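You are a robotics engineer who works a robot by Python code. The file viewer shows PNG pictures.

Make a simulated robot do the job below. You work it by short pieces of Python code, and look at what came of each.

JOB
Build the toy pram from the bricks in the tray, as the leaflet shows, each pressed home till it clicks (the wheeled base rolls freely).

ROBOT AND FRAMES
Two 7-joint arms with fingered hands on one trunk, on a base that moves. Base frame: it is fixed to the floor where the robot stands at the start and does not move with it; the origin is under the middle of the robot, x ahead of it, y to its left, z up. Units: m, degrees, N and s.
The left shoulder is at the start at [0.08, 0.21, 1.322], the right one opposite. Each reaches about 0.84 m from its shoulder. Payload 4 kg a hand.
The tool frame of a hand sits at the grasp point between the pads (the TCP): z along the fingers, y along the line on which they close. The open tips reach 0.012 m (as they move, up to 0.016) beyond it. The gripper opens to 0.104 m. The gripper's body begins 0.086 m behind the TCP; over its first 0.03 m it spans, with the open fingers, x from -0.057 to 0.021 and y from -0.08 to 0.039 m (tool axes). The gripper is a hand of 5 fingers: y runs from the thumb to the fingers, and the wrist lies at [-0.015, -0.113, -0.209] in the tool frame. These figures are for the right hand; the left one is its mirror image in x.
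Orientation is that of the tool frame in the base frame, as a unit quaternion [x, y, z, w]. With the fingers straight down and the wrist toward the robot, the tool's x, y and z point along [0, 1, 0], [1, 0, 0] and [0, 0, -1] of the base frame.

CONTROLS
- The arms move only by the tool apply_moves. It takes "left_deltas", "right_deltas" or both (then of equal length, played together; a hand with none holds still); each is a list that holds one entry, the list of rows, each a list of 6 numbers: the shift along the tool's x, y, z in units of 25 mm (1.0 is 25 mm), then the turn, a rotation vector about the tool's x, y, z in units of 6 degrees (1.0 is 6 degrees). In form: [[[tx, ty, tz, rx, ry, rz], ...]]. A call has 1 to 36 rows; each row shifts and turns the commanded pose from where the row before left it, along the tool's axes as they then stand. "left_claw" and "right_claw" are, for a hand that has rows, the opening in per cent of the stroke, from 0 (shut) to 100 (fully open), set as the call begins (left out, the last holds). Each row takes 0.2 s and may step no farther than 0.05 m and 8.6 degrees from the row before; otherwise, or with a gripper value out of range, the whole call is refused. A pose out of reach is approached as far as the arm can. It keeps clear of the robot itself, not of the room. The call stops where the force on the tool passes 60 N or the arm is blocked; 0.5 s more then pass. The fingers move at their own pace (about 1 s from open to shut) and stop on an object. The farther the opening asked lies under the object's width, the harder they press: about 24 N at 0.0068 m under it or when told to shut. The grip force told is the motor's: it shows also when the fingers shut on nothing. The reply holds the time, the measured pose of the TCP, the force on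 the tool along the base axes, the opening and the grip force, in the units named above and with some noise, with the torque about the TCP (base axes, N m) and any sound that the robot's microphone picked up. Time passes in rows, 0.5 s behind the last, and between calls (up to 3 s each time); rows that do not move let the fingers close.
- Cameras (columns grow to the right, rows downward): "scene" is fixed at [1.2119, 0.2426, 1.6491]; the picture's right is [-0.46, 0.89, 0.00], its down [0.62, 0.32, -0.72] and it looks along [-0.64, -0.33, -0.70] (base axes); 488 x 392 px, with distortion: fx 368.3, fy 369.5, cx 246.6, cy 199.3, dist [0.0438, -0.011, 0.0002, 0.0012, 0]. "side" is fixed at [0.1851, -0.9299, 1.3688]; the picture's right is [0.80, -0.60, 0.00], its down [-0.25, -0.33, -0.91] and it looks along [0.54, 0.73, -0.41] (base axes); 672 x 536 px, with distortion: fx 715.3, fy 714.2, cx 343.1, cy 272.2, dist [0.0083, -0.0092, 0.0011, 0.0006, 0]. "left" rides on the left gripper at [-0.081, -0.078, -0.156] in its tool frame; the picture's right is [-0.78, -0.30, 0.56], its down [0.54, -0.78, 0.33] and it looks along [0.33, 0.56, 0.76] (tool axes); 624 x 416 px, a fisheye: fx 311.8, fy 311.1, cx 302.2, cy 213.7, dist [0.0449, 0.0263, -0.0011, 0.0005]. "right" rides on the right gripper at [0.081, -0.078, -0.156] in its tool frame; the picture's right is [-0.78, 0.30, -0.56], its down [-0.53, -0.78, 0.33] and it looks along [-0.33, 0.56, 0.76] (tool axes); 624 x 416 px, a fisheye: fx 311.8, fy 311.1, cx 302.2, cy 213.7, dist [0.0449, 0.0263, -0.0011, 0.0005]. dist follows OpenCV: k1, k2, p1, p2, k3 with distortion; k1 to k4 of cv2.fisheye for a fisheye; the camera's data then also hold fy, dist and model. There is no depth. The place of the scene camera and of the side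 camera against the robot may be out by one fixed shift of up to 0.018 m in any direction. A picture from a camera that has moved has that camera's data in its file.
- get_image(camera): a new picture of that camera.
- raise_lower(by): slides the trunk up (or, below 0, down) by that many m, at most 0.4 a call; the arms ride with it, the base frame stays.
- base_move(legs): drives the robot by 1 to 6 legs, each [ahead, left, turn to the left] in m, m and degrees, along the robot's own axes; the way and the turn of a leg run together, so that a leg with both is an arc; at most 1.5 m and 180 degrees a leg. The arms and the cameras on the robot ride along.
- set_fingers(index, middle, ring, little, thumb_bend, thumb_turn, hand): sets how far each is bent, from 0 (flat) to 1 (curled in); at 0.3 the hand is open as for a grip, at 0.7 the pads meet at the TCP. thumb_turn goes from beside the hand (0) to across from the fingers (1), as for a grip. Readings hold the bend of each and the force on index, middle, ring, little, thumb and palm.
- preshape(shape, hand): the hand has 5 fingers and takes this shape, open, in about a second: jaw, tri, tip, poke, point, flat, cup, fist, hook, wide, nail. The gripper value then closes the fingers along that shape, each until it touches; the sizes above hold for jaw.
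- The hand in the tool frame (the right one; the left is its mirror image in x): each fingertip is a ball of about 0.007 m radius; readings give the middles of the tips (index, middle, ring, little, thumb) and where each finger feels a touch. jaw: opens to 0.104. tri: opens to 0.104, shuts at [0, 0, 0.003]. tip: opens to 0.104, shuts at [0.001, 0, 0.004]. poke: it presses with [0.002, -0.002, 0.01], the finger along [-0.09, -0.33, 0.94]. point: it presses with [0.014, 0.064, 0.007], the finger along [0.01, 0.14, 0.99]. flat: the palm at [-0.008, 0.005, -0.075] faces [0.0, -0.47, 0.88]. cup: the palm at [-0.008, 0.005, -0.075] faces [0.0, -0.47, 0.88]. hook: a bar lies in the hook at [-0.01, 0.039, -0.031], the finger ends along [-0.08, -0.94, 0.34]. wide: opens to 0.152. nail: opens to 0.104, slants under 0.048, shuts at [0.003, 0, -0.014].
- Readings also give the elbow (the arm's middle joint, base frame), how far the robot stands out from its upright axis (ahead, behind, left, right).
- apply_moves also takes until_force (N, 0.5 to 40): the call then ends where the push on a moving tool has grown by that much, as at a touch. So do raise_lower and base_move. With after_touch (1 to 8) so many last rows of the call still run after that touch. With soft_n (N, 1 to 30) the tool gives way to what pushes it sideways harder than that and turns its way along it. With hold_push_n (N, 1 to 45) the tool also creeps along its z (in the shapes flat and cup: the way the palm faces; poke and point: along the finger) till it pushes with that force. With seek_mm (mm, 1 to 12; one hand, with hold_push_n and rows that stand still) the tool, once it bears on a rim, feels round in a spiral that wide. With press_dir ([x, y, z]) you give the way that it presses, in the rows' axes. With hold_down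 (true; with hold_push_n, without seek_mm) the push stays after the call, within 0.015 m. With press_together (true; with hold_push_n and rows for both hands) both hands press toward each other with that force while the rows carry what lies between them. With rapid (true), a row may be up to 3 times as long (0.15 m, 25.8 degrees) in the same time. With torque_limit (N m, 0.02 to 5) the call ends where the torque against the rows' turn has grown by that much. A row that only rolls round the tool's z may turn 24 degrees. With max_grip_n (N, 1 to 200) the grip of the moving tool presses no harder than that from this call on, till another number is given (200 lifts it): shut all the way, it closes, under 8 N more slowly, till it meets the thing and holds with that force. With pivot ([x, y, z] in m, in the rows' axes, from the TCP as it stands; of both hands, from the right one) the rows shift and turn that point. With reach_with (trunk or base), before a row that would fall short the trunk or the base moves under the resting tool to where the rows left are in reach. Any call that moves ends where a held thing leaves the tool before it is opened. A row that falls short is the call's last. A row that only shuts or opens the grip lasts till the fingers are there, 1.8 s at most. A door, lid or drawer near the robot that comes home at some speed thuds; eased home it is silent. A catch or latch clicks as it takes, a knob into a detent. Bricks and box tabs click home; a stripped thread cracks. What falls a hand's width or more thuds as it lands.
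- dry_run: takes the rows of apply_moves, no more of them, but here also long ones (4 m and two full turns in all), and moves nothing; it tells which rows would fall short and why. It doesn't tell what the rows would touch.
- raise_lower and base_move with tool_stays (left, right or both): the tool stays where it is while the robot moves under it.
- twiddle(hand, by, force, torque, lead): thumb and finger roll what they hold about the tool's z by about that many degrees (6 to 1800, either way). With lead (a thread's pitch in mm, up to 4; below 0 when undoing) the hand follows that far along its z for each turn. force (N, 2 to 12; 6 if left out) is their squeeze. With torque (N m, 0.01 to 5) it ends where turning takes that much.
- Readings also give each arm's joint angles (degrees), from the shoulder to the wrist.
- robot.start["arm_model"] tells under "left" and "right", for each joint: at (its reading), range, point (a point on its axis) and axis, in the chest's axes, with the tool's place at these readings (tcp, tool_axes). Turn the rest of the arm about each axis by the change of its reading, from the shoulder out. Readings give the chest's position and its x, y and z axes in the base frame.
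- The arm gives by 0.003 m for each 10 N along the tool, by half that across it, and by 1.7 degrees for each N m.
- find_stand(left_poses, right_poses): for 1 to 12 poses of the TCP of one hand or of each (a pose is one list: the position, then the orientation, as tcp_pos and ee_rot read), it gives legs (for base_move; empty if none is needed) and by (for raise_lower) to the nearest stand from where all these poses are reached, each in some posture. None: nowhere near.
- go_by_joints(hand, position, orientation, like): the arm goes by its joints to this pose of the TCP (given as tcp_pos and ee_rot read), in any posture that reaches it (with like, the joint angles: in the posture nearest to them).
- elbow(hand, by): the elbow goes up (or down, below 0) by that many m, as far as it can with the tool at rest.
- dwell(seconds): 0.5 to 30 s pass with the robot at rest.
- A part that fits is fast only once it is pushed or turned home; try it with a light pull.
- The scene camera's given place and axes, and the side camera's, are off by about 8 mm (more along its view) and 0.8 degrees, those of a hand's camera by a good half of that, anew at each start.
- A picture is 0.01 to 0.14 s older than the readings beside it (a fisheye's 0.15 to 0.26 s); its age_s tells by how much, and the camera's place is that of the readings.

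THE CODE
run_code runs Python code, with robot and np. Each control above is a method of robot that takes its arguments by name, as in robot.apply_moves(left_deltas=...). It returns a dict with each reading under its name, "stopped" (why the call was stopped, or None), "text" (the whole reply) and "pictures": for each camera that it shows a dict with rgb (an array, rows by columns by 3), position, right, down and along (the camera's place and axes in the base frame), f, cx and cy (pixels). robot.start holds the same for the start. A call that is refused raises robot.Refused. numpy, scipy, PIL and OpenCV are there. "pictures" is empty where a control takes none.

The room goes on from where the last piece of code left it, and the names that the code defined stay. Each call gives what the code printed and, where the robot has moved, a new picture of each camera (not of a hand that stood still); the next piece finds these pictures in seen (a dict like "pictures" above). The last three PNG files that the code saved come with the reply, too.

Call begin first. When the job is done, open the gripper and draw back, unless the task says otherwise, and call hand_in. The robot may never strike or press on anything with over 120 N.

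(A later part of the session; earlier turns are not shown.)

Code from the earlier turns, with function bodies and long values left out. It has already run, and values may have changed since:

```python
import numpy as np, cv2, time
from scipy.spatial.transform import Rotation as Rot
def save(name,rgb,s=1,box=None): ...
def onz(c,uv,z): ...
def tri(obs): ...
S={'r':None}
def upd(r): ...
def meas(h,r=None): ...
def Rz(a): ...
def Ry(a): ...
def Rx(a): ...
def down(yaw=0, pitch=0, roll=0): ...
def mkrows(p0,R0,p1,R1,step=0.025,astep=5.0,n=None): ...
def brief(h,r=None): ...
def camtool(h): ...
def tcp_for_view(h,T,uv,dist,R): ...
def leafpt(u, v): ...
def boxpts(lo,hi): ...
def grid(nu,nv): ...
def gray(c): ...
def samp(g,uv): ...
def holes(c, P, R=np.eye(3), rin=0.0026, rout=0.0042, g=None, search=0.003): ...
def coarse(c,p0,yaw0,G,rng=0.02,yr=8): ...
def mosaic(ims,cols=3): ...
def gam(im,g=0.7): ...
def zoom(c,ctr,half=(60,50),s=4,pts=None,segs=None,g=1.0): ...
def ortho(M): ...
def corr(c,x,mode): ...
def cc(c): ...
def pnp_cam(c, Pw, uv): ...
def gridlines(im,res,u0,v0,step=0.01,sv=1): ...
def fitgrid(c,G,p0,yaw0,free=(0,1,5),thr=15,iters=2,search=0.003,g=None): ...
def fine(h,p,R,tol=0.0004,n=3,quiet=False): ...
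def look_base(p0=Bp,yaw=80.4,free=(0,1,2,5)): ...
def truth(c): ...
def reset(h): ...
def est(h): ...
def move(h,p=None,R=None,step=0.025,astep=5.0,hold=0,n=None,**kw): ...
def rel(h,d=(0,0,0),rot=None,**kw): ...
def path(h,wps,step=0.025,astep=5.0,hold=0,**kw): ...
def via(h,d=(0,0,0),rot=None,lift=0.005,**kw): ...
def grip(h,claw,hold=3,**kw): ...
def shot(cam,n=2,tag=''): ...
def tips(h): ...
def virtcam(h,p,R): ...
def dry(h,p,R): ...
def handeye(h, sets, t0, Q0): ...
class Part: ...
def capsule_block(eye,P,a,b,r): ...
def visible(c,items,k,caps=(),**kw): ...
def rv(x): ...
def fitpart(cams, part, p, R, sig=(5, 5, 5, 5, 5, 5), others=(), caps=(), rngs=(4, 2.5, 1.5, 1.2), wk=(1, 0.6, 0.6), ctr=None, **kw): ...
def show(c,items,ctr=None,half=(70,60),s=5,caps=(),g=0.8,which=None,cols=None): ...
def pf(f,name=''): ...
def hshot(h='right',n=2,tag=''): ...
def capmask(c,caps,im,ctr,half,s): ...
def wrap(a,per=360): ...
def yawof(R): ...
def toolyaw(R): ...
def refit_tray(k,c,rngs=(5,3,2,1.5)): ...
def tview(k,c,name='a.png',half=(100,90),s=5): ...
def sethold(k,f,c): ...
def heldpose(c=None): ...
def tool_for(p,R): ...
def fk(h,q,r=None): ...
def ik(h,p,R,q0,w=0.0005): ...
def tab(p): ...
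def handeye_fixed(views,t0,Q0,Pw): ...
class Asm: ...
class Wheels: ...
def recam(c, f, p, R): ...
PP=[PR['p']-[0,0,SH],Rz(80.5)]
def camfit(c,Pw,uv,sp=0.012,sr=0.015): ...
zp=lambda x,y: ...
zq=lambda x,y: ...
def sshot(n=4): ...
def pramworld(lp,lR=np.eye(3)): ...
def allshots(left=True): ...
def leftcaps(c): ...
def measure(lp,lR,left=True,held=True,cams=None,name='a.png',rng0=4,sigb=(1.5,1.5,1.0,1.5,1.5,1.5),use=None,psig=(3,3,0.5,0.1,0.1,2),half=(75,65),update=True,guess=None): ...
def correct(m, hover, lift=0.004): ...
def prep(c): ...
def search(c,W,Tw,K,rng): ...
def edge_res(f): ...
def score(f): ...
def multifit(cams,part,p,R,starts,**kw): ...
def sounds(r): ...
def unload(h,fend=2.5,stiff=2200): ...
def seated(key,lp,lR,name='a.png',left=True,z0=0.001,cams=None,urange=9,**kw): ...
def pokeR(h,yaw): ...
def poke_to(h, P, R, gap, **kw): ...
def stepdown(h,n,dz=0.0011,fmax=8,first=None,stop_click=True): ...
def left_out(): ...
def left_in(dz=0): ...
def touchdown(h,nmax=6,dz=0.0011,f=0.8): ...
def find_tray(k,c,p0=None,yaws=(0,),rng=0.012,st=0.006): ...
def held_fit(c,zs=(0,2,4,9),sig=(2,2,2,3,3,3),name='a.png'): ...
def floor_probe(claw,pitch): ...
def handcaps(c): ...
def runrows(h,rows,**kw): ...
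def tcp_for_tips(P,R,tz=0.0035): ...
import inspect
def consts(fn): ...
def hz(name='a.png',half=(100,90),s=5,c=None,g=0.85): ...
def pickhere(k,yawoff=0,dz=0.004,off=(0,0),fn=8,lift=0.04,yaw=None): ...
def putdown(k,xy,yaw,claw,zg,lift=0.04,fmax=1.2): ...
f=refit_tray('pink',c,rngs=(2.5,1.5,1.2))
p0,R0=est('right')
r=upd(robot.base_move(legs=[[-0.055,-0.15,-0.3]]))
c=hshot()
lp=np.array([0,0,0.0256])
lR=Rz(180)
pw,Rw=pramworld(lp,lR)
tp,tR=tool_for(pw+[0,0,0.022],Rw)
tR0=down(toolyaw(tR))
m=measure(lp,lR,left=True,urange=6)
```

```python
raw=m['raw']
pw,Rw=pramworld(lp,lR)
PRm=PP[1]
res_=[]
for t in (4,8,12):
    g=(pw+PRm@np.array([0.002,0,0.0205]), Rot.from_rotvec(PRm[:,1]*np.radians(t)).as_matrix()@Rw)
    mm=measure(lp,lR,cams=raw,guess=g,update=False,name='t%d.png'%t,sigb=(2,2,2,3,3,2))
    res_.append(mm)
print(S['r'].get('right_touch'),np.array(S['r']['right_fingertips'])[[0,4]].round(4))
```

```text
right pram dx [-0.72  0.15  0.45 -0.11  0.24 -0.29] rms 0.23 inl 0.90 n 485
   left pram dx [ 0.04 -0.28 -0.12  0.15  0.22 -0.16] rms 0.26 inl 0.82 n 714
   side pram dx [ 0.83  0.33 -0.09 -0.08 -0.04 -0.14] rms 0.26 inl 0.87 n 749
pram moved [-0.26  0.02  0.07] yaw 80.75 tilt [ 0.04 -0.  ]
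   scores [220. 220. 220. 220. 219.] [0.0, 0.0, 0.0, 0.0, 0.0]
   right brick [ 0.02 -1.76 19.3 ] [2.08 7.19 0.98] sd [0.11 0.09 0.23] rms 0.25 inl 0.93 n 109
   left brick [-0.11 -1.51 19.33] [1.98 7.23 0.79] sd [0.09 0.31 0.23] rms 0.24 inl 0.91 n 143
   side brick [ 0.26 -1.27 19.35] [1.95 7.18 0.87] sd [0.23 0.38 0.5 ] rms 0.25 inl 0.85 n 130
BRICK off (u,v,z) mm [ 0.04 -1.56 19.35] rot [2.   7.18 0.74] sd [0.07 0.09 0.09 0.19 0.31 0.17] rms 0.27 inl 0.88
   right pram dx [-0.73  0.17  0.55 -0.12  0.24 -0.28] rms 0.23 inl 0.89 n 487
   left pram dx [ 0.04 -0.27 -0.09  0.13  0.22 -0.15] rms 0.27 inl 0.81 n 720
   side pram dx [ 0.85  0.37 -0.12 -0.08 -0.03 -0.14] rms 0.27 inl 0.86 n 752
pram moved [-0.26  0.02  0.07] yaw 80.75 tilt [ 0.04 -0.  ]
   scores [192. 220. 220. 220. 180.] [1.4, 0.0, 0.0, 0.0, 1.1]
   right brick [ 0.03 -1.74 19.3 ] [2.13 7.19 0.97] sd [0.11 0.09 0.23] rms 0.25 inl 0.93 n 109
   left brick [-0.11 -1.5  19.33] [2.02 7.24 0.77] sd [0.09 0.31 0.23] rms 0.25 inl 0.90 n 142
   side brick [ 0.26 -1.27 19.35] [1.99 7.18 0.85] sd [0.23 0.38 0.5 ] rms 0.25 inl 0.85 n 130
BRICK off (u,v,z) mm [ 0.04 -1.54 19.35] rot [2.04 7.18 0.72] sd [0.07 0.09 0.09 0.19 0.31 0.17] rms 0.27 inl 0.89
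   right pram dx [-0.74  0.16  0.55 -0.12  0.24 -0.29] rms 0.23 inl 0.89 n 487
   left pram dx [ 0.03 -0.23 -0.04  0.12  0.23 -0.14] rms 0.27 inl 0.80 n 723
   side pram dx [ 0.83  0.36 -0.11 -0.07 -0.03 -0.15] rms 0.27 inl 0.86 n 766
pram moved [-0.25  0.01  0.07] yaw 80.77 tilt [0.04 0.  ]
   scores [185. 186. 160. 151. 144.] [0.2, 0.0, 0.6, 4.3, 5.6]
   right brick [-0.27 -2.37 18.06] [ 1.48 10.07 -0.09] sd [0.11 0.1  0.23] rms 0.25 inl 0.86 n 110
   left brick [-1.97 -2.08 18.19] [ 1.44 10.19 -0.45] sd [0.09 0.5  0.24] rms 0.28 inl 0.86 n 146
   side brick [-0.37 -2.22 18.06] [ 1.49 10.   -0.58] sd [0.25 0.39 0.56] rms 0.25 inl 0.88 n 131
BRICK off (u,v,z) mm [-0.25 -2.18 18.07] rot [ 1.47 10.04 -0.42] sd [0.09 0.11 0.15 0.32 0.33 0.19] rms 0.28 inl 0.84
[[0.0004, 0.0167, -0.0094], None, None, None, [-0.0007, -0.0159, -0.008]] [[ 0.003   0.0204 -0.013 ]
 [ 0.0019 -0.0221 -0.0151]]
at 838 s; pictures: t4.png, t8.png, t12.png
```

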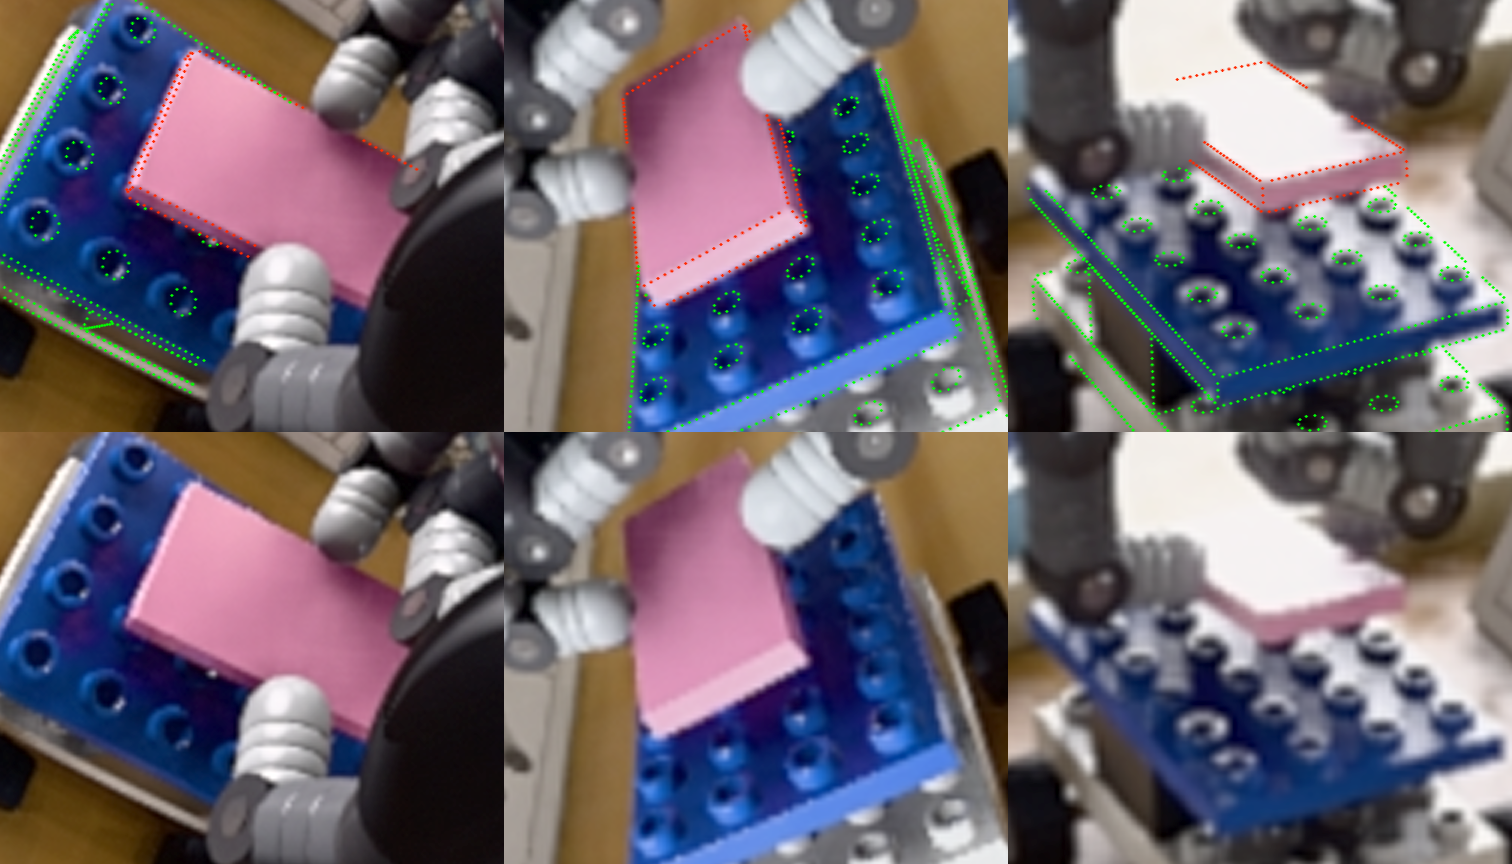

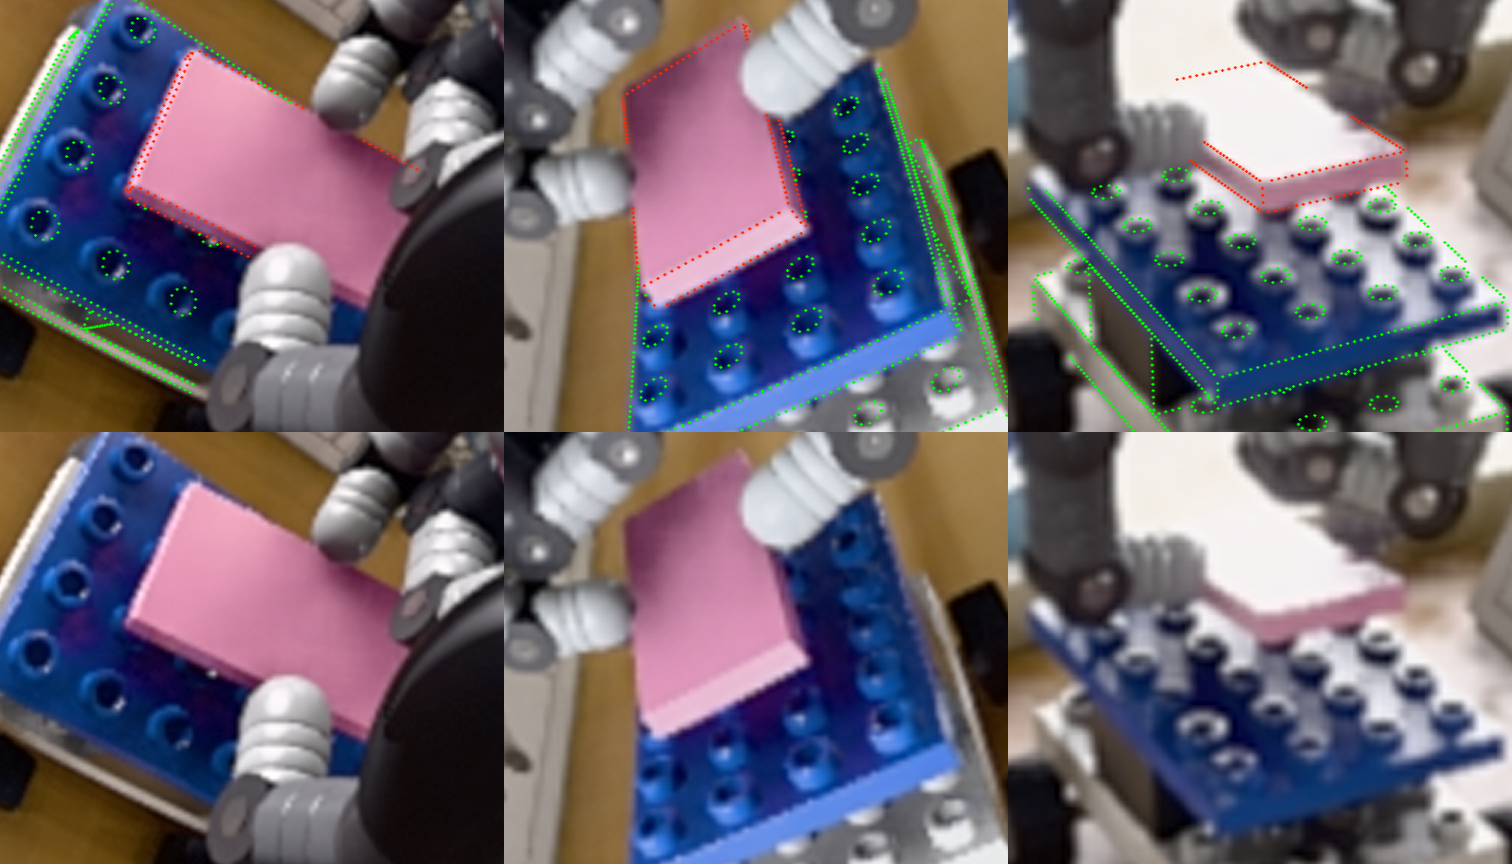

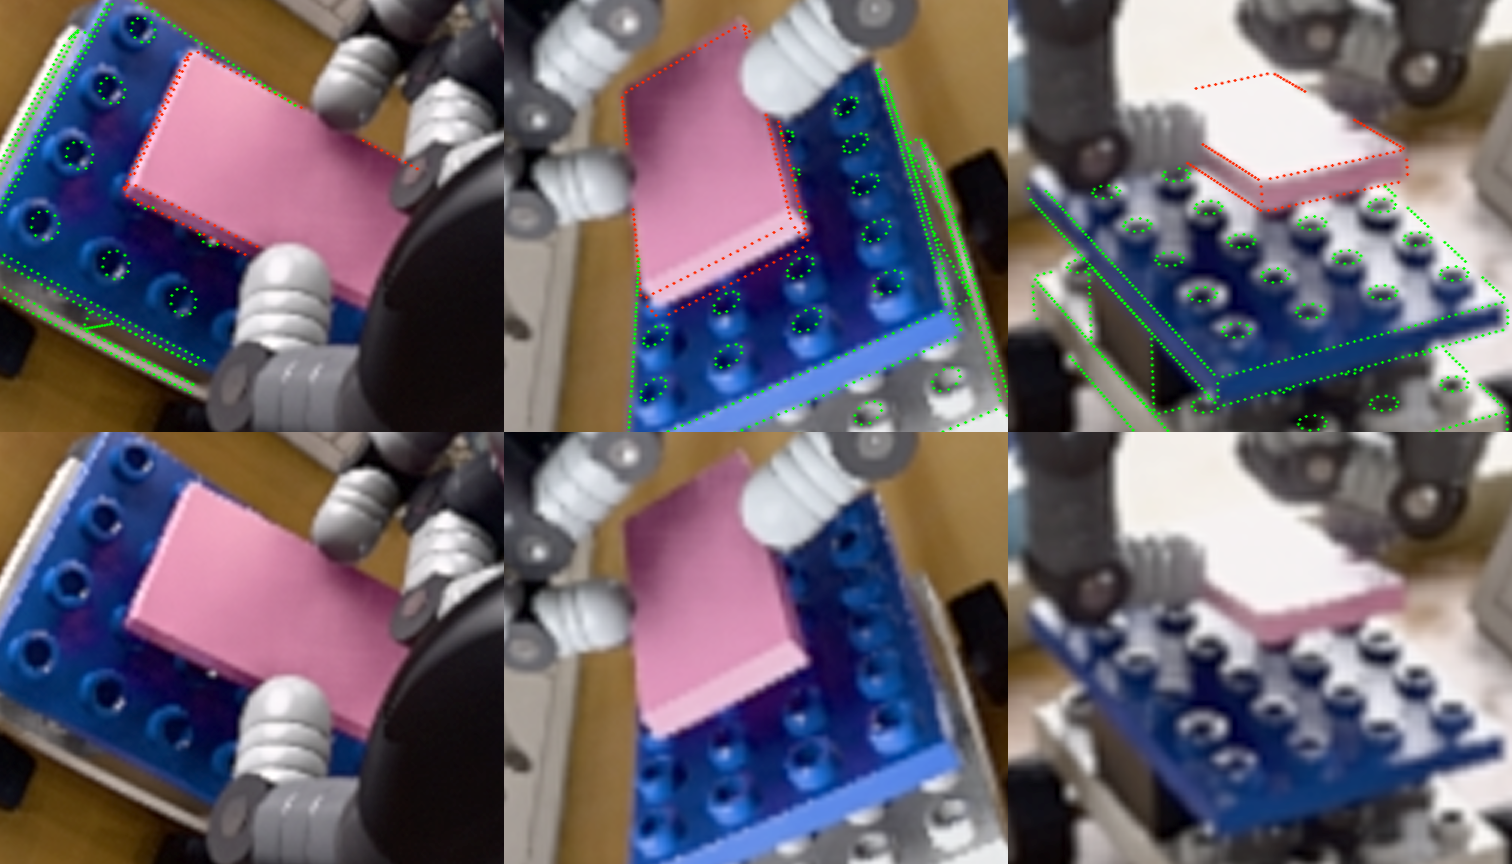

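```python
g=(pw+PRm@np.array([0.0,-0.0015,0.0193]), Rot.from_rotvec(PRm[:,1]*np.radians(7)).as_matrix()@Rw)
m=measure(lp,lR,cams=raw,guess=g,update=True,sigb=(2,2,2,3,3,2))
correct(m,0.009)
m=measure(lp,lR,left=True,sigb=(1.5,1.5,1.5,2.5,2.5,1.5))
brief('right')
```

```text
right pram dx [-0.73  0.16  0.51 -0.11  0.24 -0.28] rms 0.23 inl 0.90 n 483
   left pram dx [ 0.03 -0.3  -0.13  0.15  0.22 -0.16] rms 0.26 inl 0.81 n 716
   side pram dx [ 0.82  0.32 -0.08 -0.08 -0.04 -0.14] rms 0.26 inl 0.86 n 748
pram moved [-0.26  0.02  0.07] yaw 80.74 tilt [ 0.04 -0.  ]
   scores [221. 220. 220. 220. 220.] [0.0, 0.0, 0.0, 0.1, 0.1]
   right brick [ 0.02 -1.75 19.3 ] [2.11 7.18 0.97] sd [0.11 0.09 0.23] rms 0.25 inl 0.93 n 109
   left brick [-0.1  -1.52 19.33] [2.   7.21 0.8 ] sd [0.09 0.31 0.23] rms 0.24 inl 0.92 n 143
   side brick [ 0.27 -1.26 19.35] [1.98 7.17 0.87] sd [0.23 0.38 0.5 ] rms 0.25 inl 0.85 n 130
BRICK off (u,v,z) mm [ 0.04 -1.56 19.35] rot [2.03 7.17 0.74] sd [0.07 0.09 0.09 0.19 0.31 0.17] rms 0.27 inl 0.89
   right pram dx [-0.17  0.17  0.68 -0.05  0.19  0.03] rms 0.26 inl 0.87 n 470
   left pram dx [-0.34 -0.9  -0.07  0.14  0.15 -0.13] rms 0.24 inl 0.82 n 670
   side pram dx [ 0.57 -0.21 -0.05 -0.04 -0.06 -0.12] rms 0.26 inl 0.87 n 665
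pram moved [ 0.52 -0.22  0.05] yaw 80.63 tilt [ 0.03 -0.05]
   scores [192. 190. 190. 190. 190.] [0.0, 3.2, 3.3, 3.3, 3.4]
   right brick [-1.13 -1.21  5.92] [-2.44 -1.39  0.44] sd [0.12 0.08 0.26] rms 0.24 inl 0.95 n 107
   left brick [-1.29 -1.41  5.95] [-2.52 -1.39 -0.67] sd [0.11 0.3  0.29] rms 0.21 inl 0.92 n 136
   side brick [-1.22 -1.63  5.98] [-2.54 -1.45  0.57] sd [0.25 0.35 0.62] rms 0.29 inl 0.73 n 141
BRICK off (u,v,z) mm [-1.14 -1.38  5.97] rot [-2.53 -1.43  0.34] sd [0.1  0.07 0.13 0.24 0.39 0.21] rms 0.29 inl 0.80
r p=[ 0.6225 -0.2741  0.9473] yaw=-10.6 z=[ 0.057  0.122 -0.991] F=[0.6, 0.4, -0.1] M=[0.01, 0.01, 0.0] w=0.0263 g=4.5 ff=[4.7, 0.0, 0.0, 0.1, 4.6, 0.0]
at 841 s; pictures: scene, right, side, a.png
```

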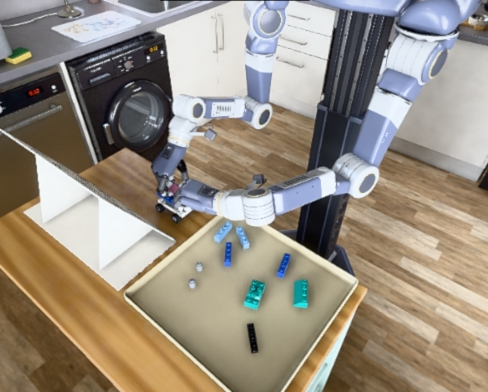

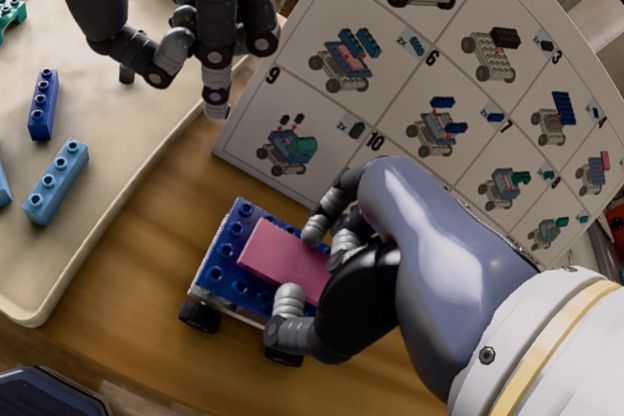

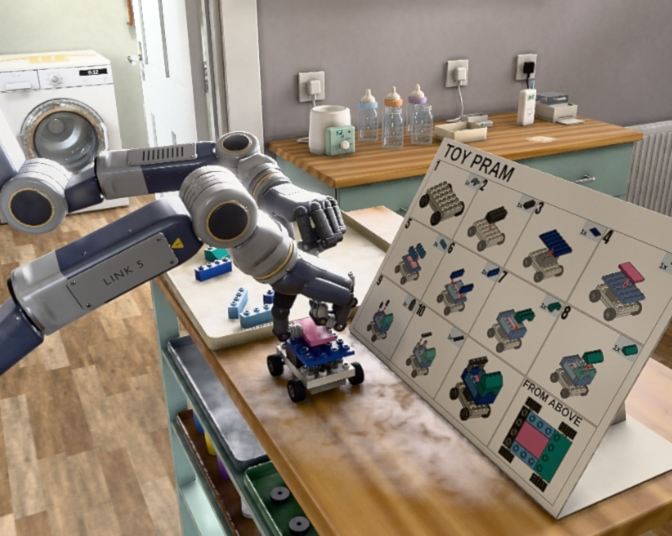

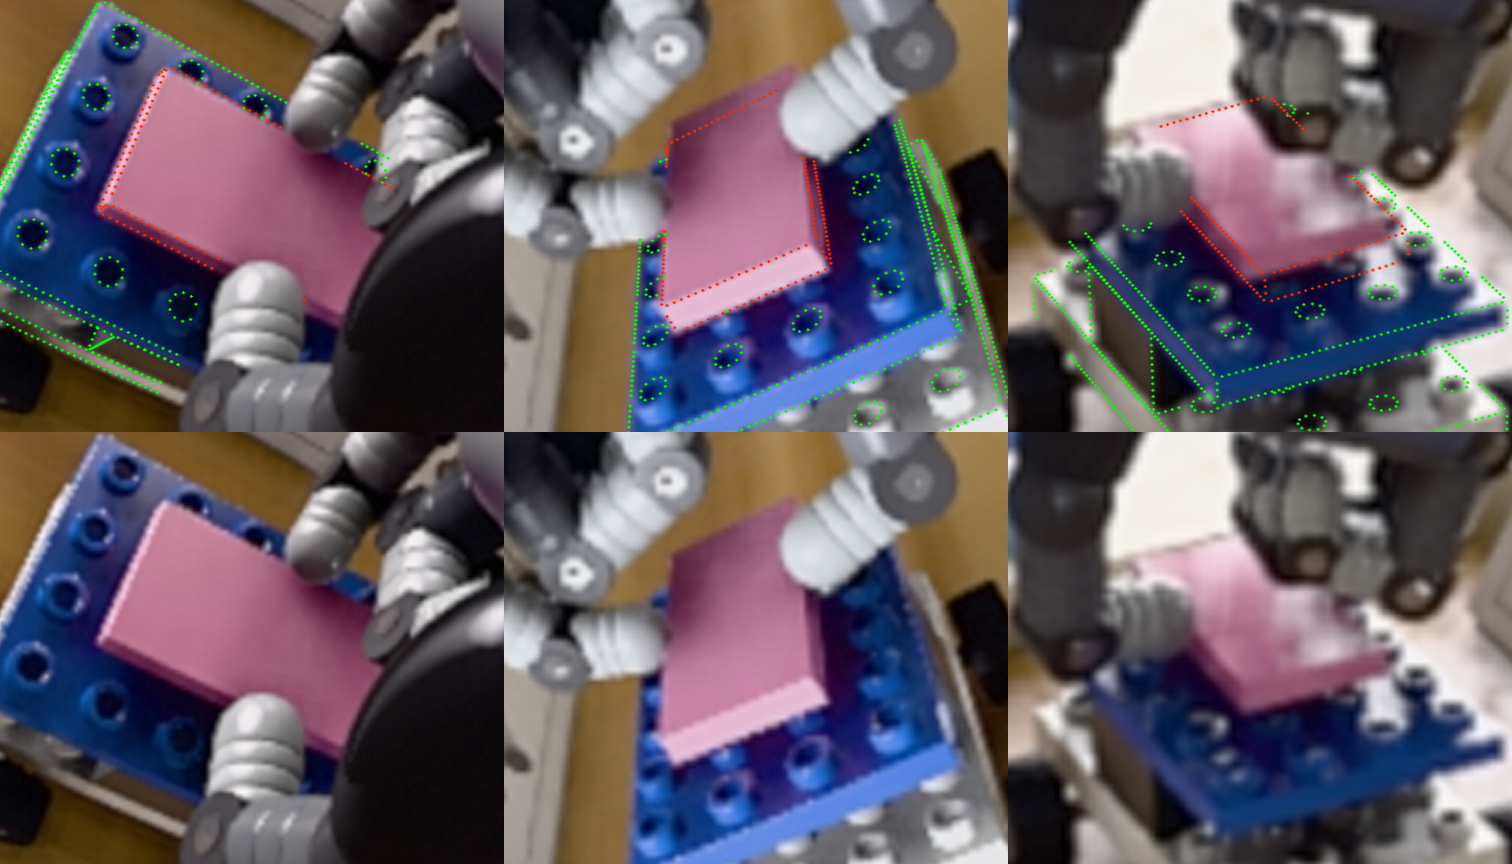

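```python
import io,contextlib
def measure_ms(lp,lR,raw,starts,name='a.png',**kw):
    pw,Rw=pramworld(lp,lR); PRm=PP[1]; best=None
    for (du,dv,dz,ru,rv_) in starts:
        g=(pw+PRm@np.array([du,dv,dz])*1e-3, Rot.from_rotvec(PRm@np.radians([ru,rv_,0])).as_matrix()@Rw)
        with contextlib.redirect_stdout(io.StringIO()):
            mm=measure(lp,lR,cams=raw,guess=g,update=False,name='/tmp/x.png',**kw)
        s=score(mm['fb']); print((du,dv,dz,ru,rv_),'->',mm['e'].round(1),mm['er'].round(1),round(s))
        if best is None or s>best[0]: best=(s,mm)
    fb=best[1]['fb']
    return measure(lp,lR,cams=raw,guess=(fb['p'],fb['R']),update=True,name=name,**kw)
m=measure_ms(lp,lR,m['raw'],[(0,-0.5,8,0,2),(0,-0.5,9,0,4),(0,-1,8,-2,3)],sigb=(1.5,1.5,1.5,2.5,2.5,1.5))
```

```text
(0, -0.5, 8, 0, 2) -> [-0.5  0.5  8.8] [-0.6  2.7 -3. ] 192
(0, -0.5, 9, 0, 4) -> [-0.5  0.4  8.8] [-0.6  2.7 -3. ] 191
(0, -1, 8, -2, 3) -> [-0.5  0.5  8.8] [-0.6  2.7 -3. ] 192
   right pram dx [-0.16  0.17  0.67 -0.05  0.19  0.03] rms 0.26 inl 0.87 n 469
   left pram dx [-0.34 -0.9  -0.08  0.15  0.15 -0.13] rms 0.24 inl 0.81 n 663
   side pram dx [ 0.61 -0.18 -0.09 -0.05 -0.06 -0.13] rms 0.26 inl 0.87 n 672
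pram moved [-0.01  0.2   0.05] yaw 80.64 tilt [ 0.03 -0.05]
   scores [191. 191. 192. 192. 192.] [0.1, 0.1, 0.0, 0.0, 0.0]
   right brick [-0.79  0.3   8.74] [-0.51  2.75 -1.39] sd [0.12 0.09 0.27] rms 0.30 inl 0.84 n 106
   left brick [-0.53  0.37  8.75] [-0.52  2.63 -3.59] sd [0.11 0.28 0.27] rms 0.21 inl 0.98 n 139
   side brick [-0.09  0.45  8.81] [-0.58  2.52 -3.33] sd [0.26 0.33 0.56] rms 0.26 inl 0.82 n 136
BRICK off (u,v,z) mm [-0.46  0.47  8.79] rot [-0.57  2.67 -3.09] sd [0.08 0.09 0.08 0.16 0.35 0.19] rms 0.31 inl 0.73
at 841 s; pictures: x.png, a.png
```

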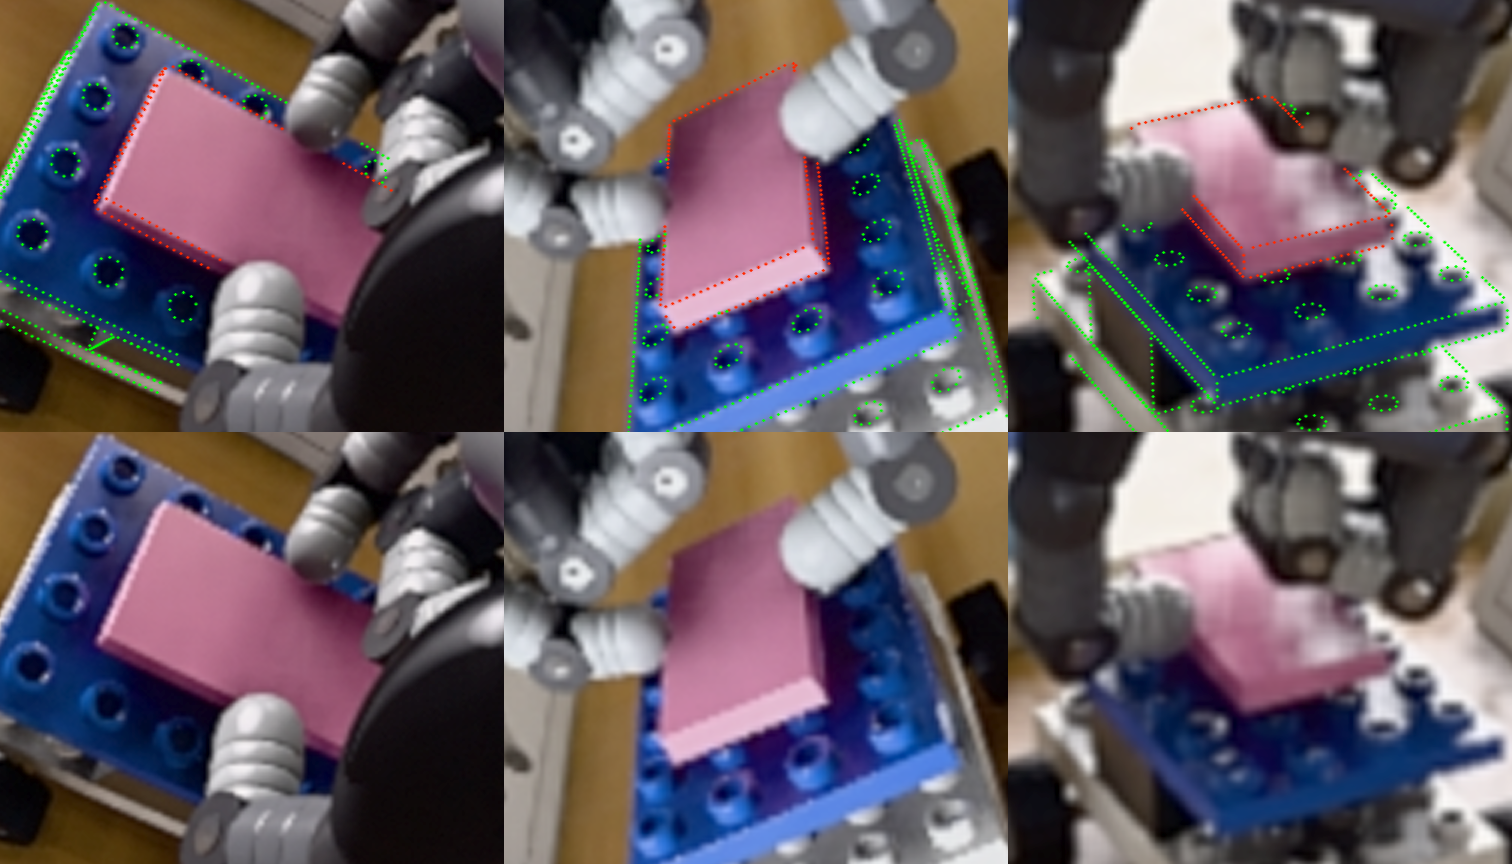

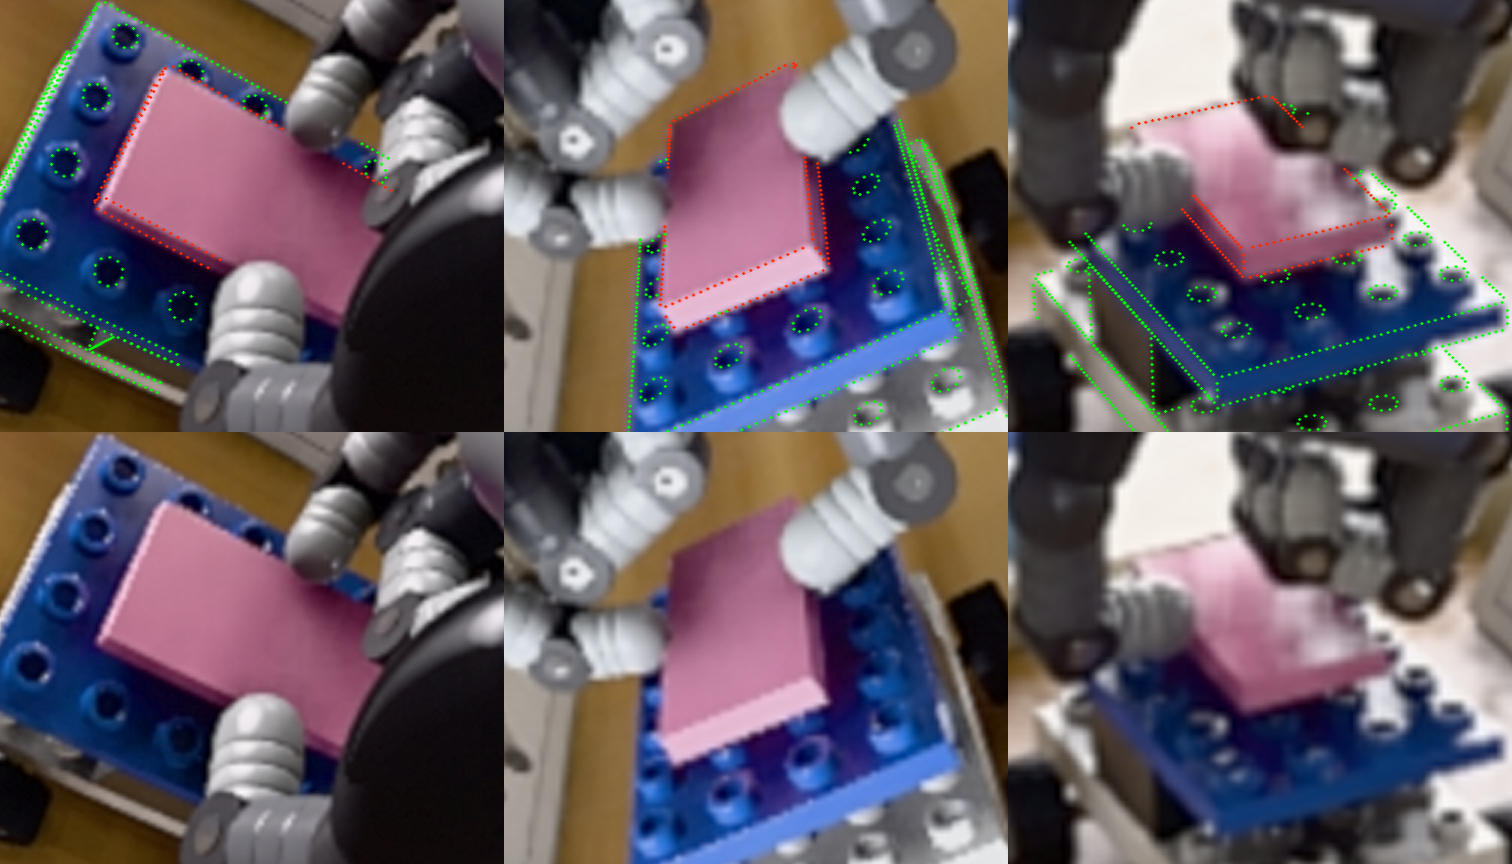

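```python
import os
def measure_ms(lp,lR,raw,starts,name='a.png',**kw):
    global save
    pw,Rw=pramworld(lp,lR); PRm=PP[1]; best=None
    sv=save; save=lambda *a,**k:None
    try:
        for st in starts:
            du,dv,dz,ru,rv_=st[:5]; rz=st[5] if len(st)>5 else 0
            g=(pw+PRm@np.array([du,dv,dz])*1e-3, Rot.from_rotvec(PRm@np.radians([ru,rv_,rz])).as_matrix()@Rw)
            with contextlib.redirect_stdout(io.StringIO()):
                mm=measure(lp,lR,cams=raw,guess=g,update=False,**kw)
            s=score(mm['fb']); print(st,'->',mm['e'].round(1),mm['er'].round(1),round(s))
            if best is None or s>best[0]: best=(s,mm)
    finally: save=sv
    fb=best[1]['fb']
    return measure(lp,lR,cams=raw,guess=(fb['p'],fb['R']),update=True,name=name,**kw)
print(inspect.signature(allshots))
m2=dict(m); m2['er']=np.array([-0.5,1.5,-2.6]); m2['e']=np.array([-0.55,0.4,8.79])
correct(m2,0.0075,lift=0.003)
raw=allshots(True)
m=measure_ms(lp,lR,raw,[(0,0,7.5,0,1.2,0),(0,0,7.5,0,4,0),(0,0,6.5,0,3,-2)],sigb=(1.5,1.5,1.5,2.5,2.5,2))
brief('right'); print(S['r'].get('right_touch'),np.array(S['r']['right_fingertips'])[[0,4]].round(4))
```

```text
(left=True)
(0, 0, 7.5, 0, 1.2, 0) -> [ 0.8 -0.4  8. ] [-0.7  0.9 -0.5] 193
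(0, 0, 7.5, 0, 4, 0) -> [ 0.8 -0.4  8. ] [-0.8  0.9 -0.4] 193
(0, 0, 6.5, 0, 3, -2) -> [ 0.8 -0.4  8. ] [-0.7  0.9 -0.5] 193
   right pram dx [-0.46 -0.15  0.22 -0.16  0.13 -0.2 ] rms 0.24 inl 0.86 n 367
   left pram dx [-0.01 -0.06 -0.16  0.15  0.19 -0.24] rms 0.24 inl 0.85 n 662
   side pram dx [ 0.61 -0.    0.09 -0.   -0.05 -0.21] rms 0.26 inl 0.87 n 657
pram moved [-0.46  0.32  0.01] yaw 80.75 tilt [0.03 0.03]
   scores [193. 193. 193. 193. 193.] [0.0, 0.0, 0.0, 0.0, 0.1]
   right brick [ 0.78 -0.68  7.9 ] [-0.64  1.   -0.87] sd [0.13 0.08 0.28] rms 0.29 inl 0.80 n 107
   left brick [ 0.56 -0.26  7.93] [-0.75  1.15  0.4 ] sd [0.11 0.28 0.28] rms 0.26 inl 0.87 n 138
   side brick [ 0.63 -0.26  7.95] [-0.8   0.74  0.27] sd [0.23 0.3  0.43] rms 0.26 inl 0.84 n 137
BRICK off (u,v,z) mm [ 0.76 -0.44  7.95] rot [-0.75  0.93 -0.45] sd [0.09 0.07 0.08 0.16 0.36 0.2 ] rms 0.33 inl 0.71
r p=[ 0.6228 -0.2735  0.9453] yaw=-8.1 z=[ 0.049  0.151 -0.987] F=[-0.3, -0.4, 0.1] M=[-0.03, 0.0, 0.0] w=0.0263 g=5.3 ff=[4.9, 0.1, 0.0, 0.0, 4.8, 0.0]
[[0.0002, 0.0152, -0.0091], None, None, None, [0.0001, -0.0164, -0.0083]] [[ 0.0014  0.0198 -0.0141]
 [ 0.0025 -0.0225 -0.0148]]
at 843 s; pictures: scene, side, a.png
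```

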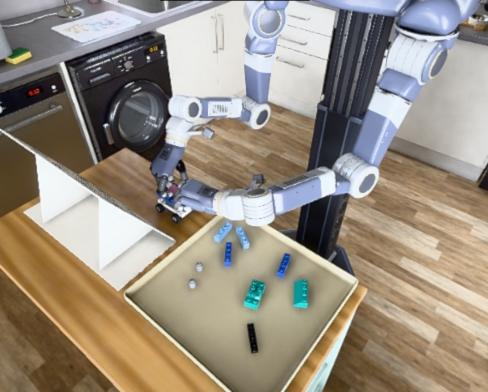

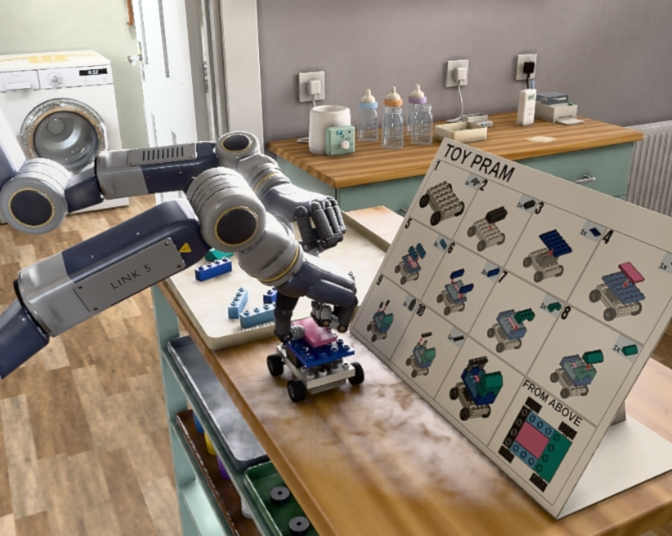

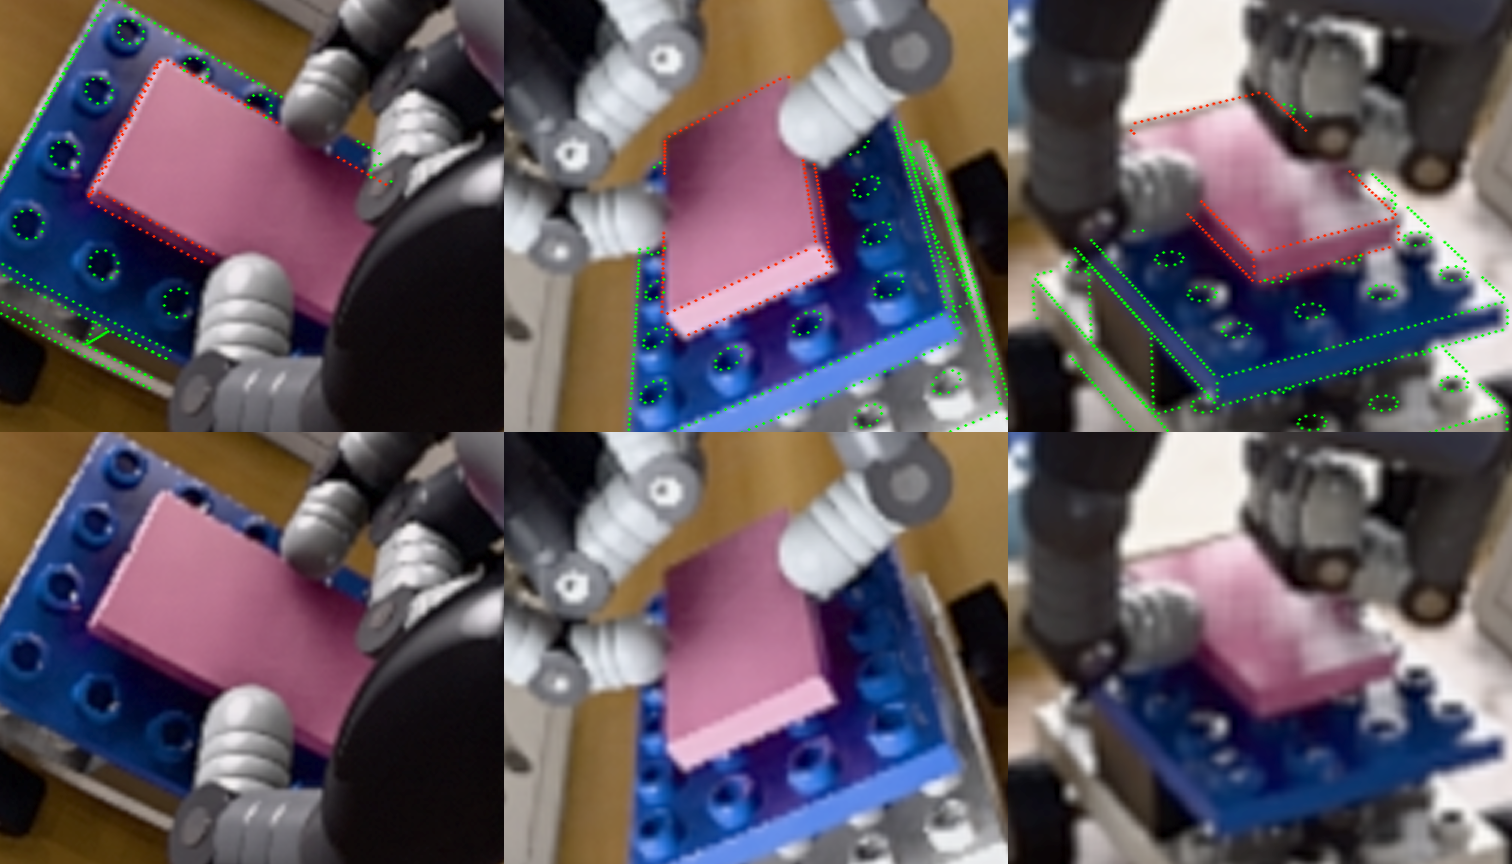

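```python
d=PP[1]@np.array([-0.0007,0.0004,-0.0028])
rel('right',d,n=1,hold=2)
stepdown('right',4,dz=0.0011,fmax=2.5)
raw=allshots(True)
m=measure_ms(lp,lR,raw,[(0,0,3.5,0,0,0),(0,0,4.5,0,1.5,0)],sigb=(1.5,1.5,1.5,2.5,2.5,2))
print(S['r'].get('right_touch'))
```

```text
r p=[ 0.6225 -0.2722  0.941 ] yaw=-8.1 z=[ 0.049  0.151 -0.987] F=[0.3, 0.0, -0.1] M=[-0.01, 0.0, 0.01] w=0.0263 g=5.1 ff=[4.8, 0.1, 0.0, 0.1, 4.8, 0.0] | right joints allow a turn about the tool's z of: [90.0, -190.0]
down 1.1 p [0.6224, -0.2732, 0.9415] F [ 0.3  -0.01  0.7 ] ff [5.2, 0.1, 4.7] tip [  1.4  19.8 -14.1] []
down 2.2 p [0.6226, -0.2728, 0.941] F [-0.87 -0.01  3.3 ] ff [5.6, 0.1, 6.8] tip [  1.4  19.8 -14.1] []
(0, 0, 3.5, 0, 0, 0) -> [0.6 0.2 3.8] [-1.4 -0.6 -0.1] 199
(0, 0, 4.5, 0, 1.5, 0) -> [0.6 0.2 3.8] [-1.4 -0.6 -0.1] 199
   right pram dx [-0.    0.06 -0.47 -0.2   0.13 -0.18] rms 0.22 inl 0.87 n 365
   left pram dx [-0.07 -0.54 -0.21  0.06  0.25 -0.13] rms 0.26 inl 0.80 n 661
   side pram dx [ 0.7   0.04 -0.27 -0.06 -0.01 -0.  ] rms 0.25 inl 0.88 n 635
pram moved [0.2  0.15 0.02] yaw 80.86 tilt [ 0.03 -0.01]
   scores [199. 198. 199. 199. 199.] [0.0, 0.0, 0.0, 0.0, 0.0]
   right brick [ 0.6  -0.03  3.76] [-1.35 -0.59  0.22] sd [0.13 0.08 0.3 ] rms 0.26 inl 0.80 n 108
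   left brick [0.4  0.32 3.75] [-1.41 -0.56 -0.39] sd [0.12 0.28 0.28] rms 0.24 inl 0.88 n 139
   side brick [0.54 0.32 3.78] [-1.41 -0.64  0.23] sd [0.22 0.32 0.4 ] rms 0.28 inl 0.83 n 138
BRICK off (u,v,z) mm [0.59 0.17 3.78] rot [-1.39 -0.63 -0.13] sd [0.08 0.08 0.09 0.17 0.33 0.18] rms 0.27 inl 0.86
[[-0.0006, 0.0152, -0.009], None, None, None, [0.0001, -0.0162, -0.0085]]
at 846 s; pictures: scene, right, side, a.png
```

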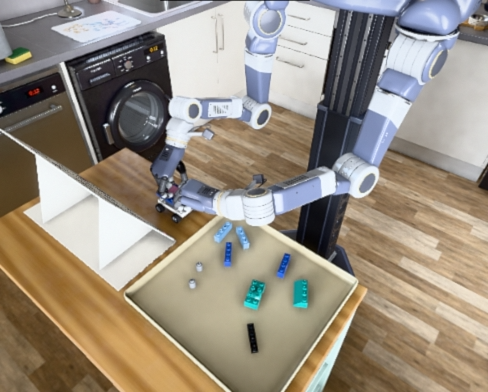

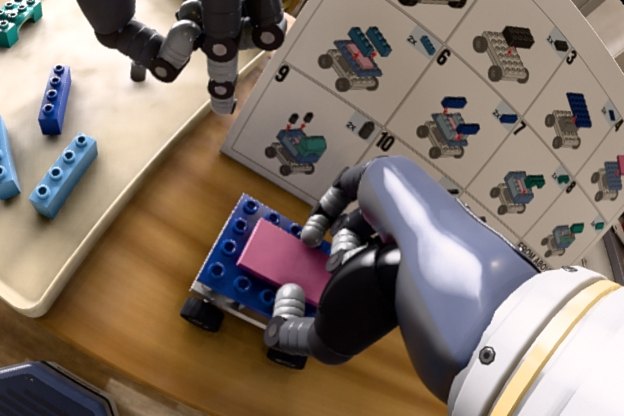

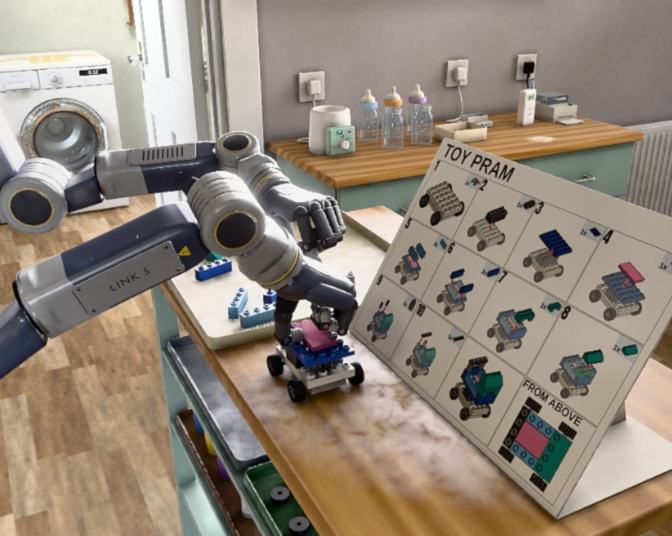

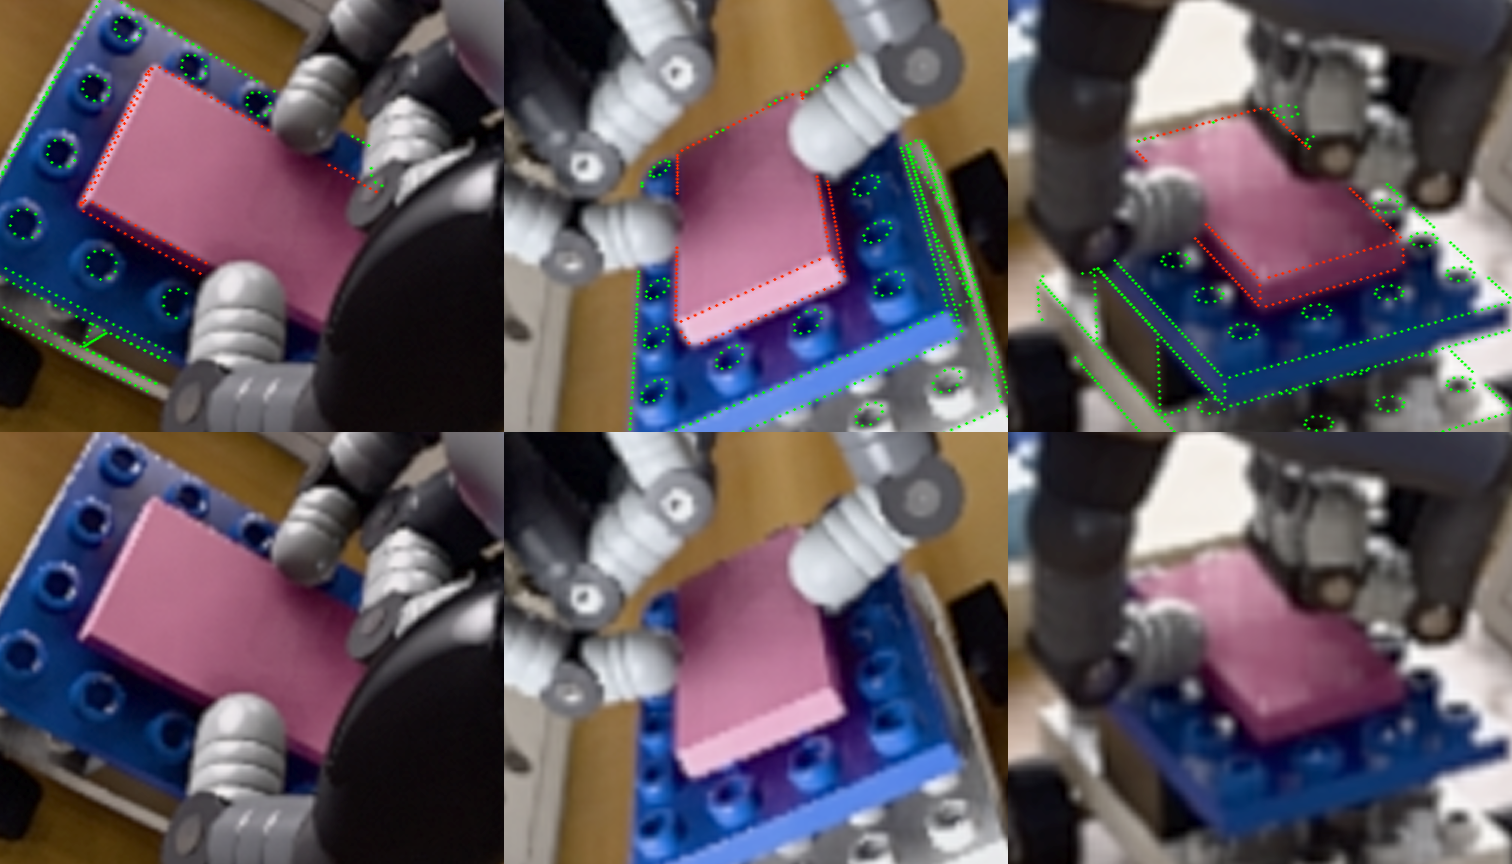

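```python
stepdown('right',2,dz=0.0011,fmax=5.5)
unload('right',fend=1.5,stiff=2200)
grip('right',38,hold=4)
rel('right',[0,0,0.03],step=0.005,hold=2)
m=seated('pink',lp,lR,z0=0.0035)
```

```text
down 1.1 p [0.6213, -0.2726, 0.9406] F [-0.18 -0.25  3.66] ff [6.2, 0.0, 6.1] tip [  1.4  19.8 -14.1] []
down 2.2 p [0.6222, -0.2733, 0.9415] F [-0.06 -0.18  4.81] ff [6.6, 0.0, 6.7] tip [  1.4  19.8 -14.1] []
  unload F 4.76 up 1.5 []
  unload F 3.96 up 1.1 []
  unload F 2.34 up 1.1 []
  F 0.23
r p=[ 0.6223 -0.2734  0.9421] yaw=-8.0 z=[ 0.048  0.148 -0.988] F=[-0.1, 0.2, -0.1] M=[0.0, 0.02, 0.0] w=0.0403 g=0.1 ff=[0.1, 0.1, 0.0, 0.1, 0.0, 0.0] | right joints allow a turn about the tool's z of: [90.0, -190.0]
r p=[ 0.6224 -0.2734  0.9724] yaw=-8.0 z=[ 0.048  0.148 -0.988] F=[0.4, -0.2, -0.6] M=[0.02, 0.01, 0.0] w=0.0403 g=0.1 ff=[0.0, 0.0, 0.0, 0.0, 0.0, 0.1] | right joints allow a turn about the tool's z of: [80.0, -190.0]
   right pram dx [-0.14  0.1   0.72 -0.29  0.14 -0.14] rms 0.25 inl 0.89 n 437
   left pram dx [-0.23 -0.59 -0.45  0.14  0.23 -0.13] rms 0.26 inl 0.82 n 776
   side pram dx [ 0.83  0.3  -0.44 -0.12 -0.07  0.  ] rms 0.24 inl 0.89 n 768
pram moved [-1.11  0.44  0.02] yaw 81.94 tilt [ 0.05 -0.01]
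   scores [330. 330. 330. 330. 330.] [0.0, 0.0, 0.0, 0.0, 0.0]
   right brick [ 0.62 -0.02  3.66] [-1.84 -0.48 -0.03] sd [0.09 0.09 0.22] rms 0.26 inl 0.86 n 130
   left brick [0.25 0.2  3.69] [-1.93 -0.44 -0.18] sd [0.08 0.27 0.2 ] rms 0.20 inl 0.93 n 195
   side brick [0.2  0.27 3.68] [-1.9  -0.48  0.09] sd [0.18 0.31 0.29] rms 0.20 inl 0.93 n 195
BRICK off (u,v,z) mm [0.48 0.14 3.7 ] rot [-1.91 -0.53 -0.01] sd [0.06 0.08 0.07 0.14 0.28 0.14] rms 0.23 inl 0.91
at 855 s; pictures: scene, right, side, a.png
```

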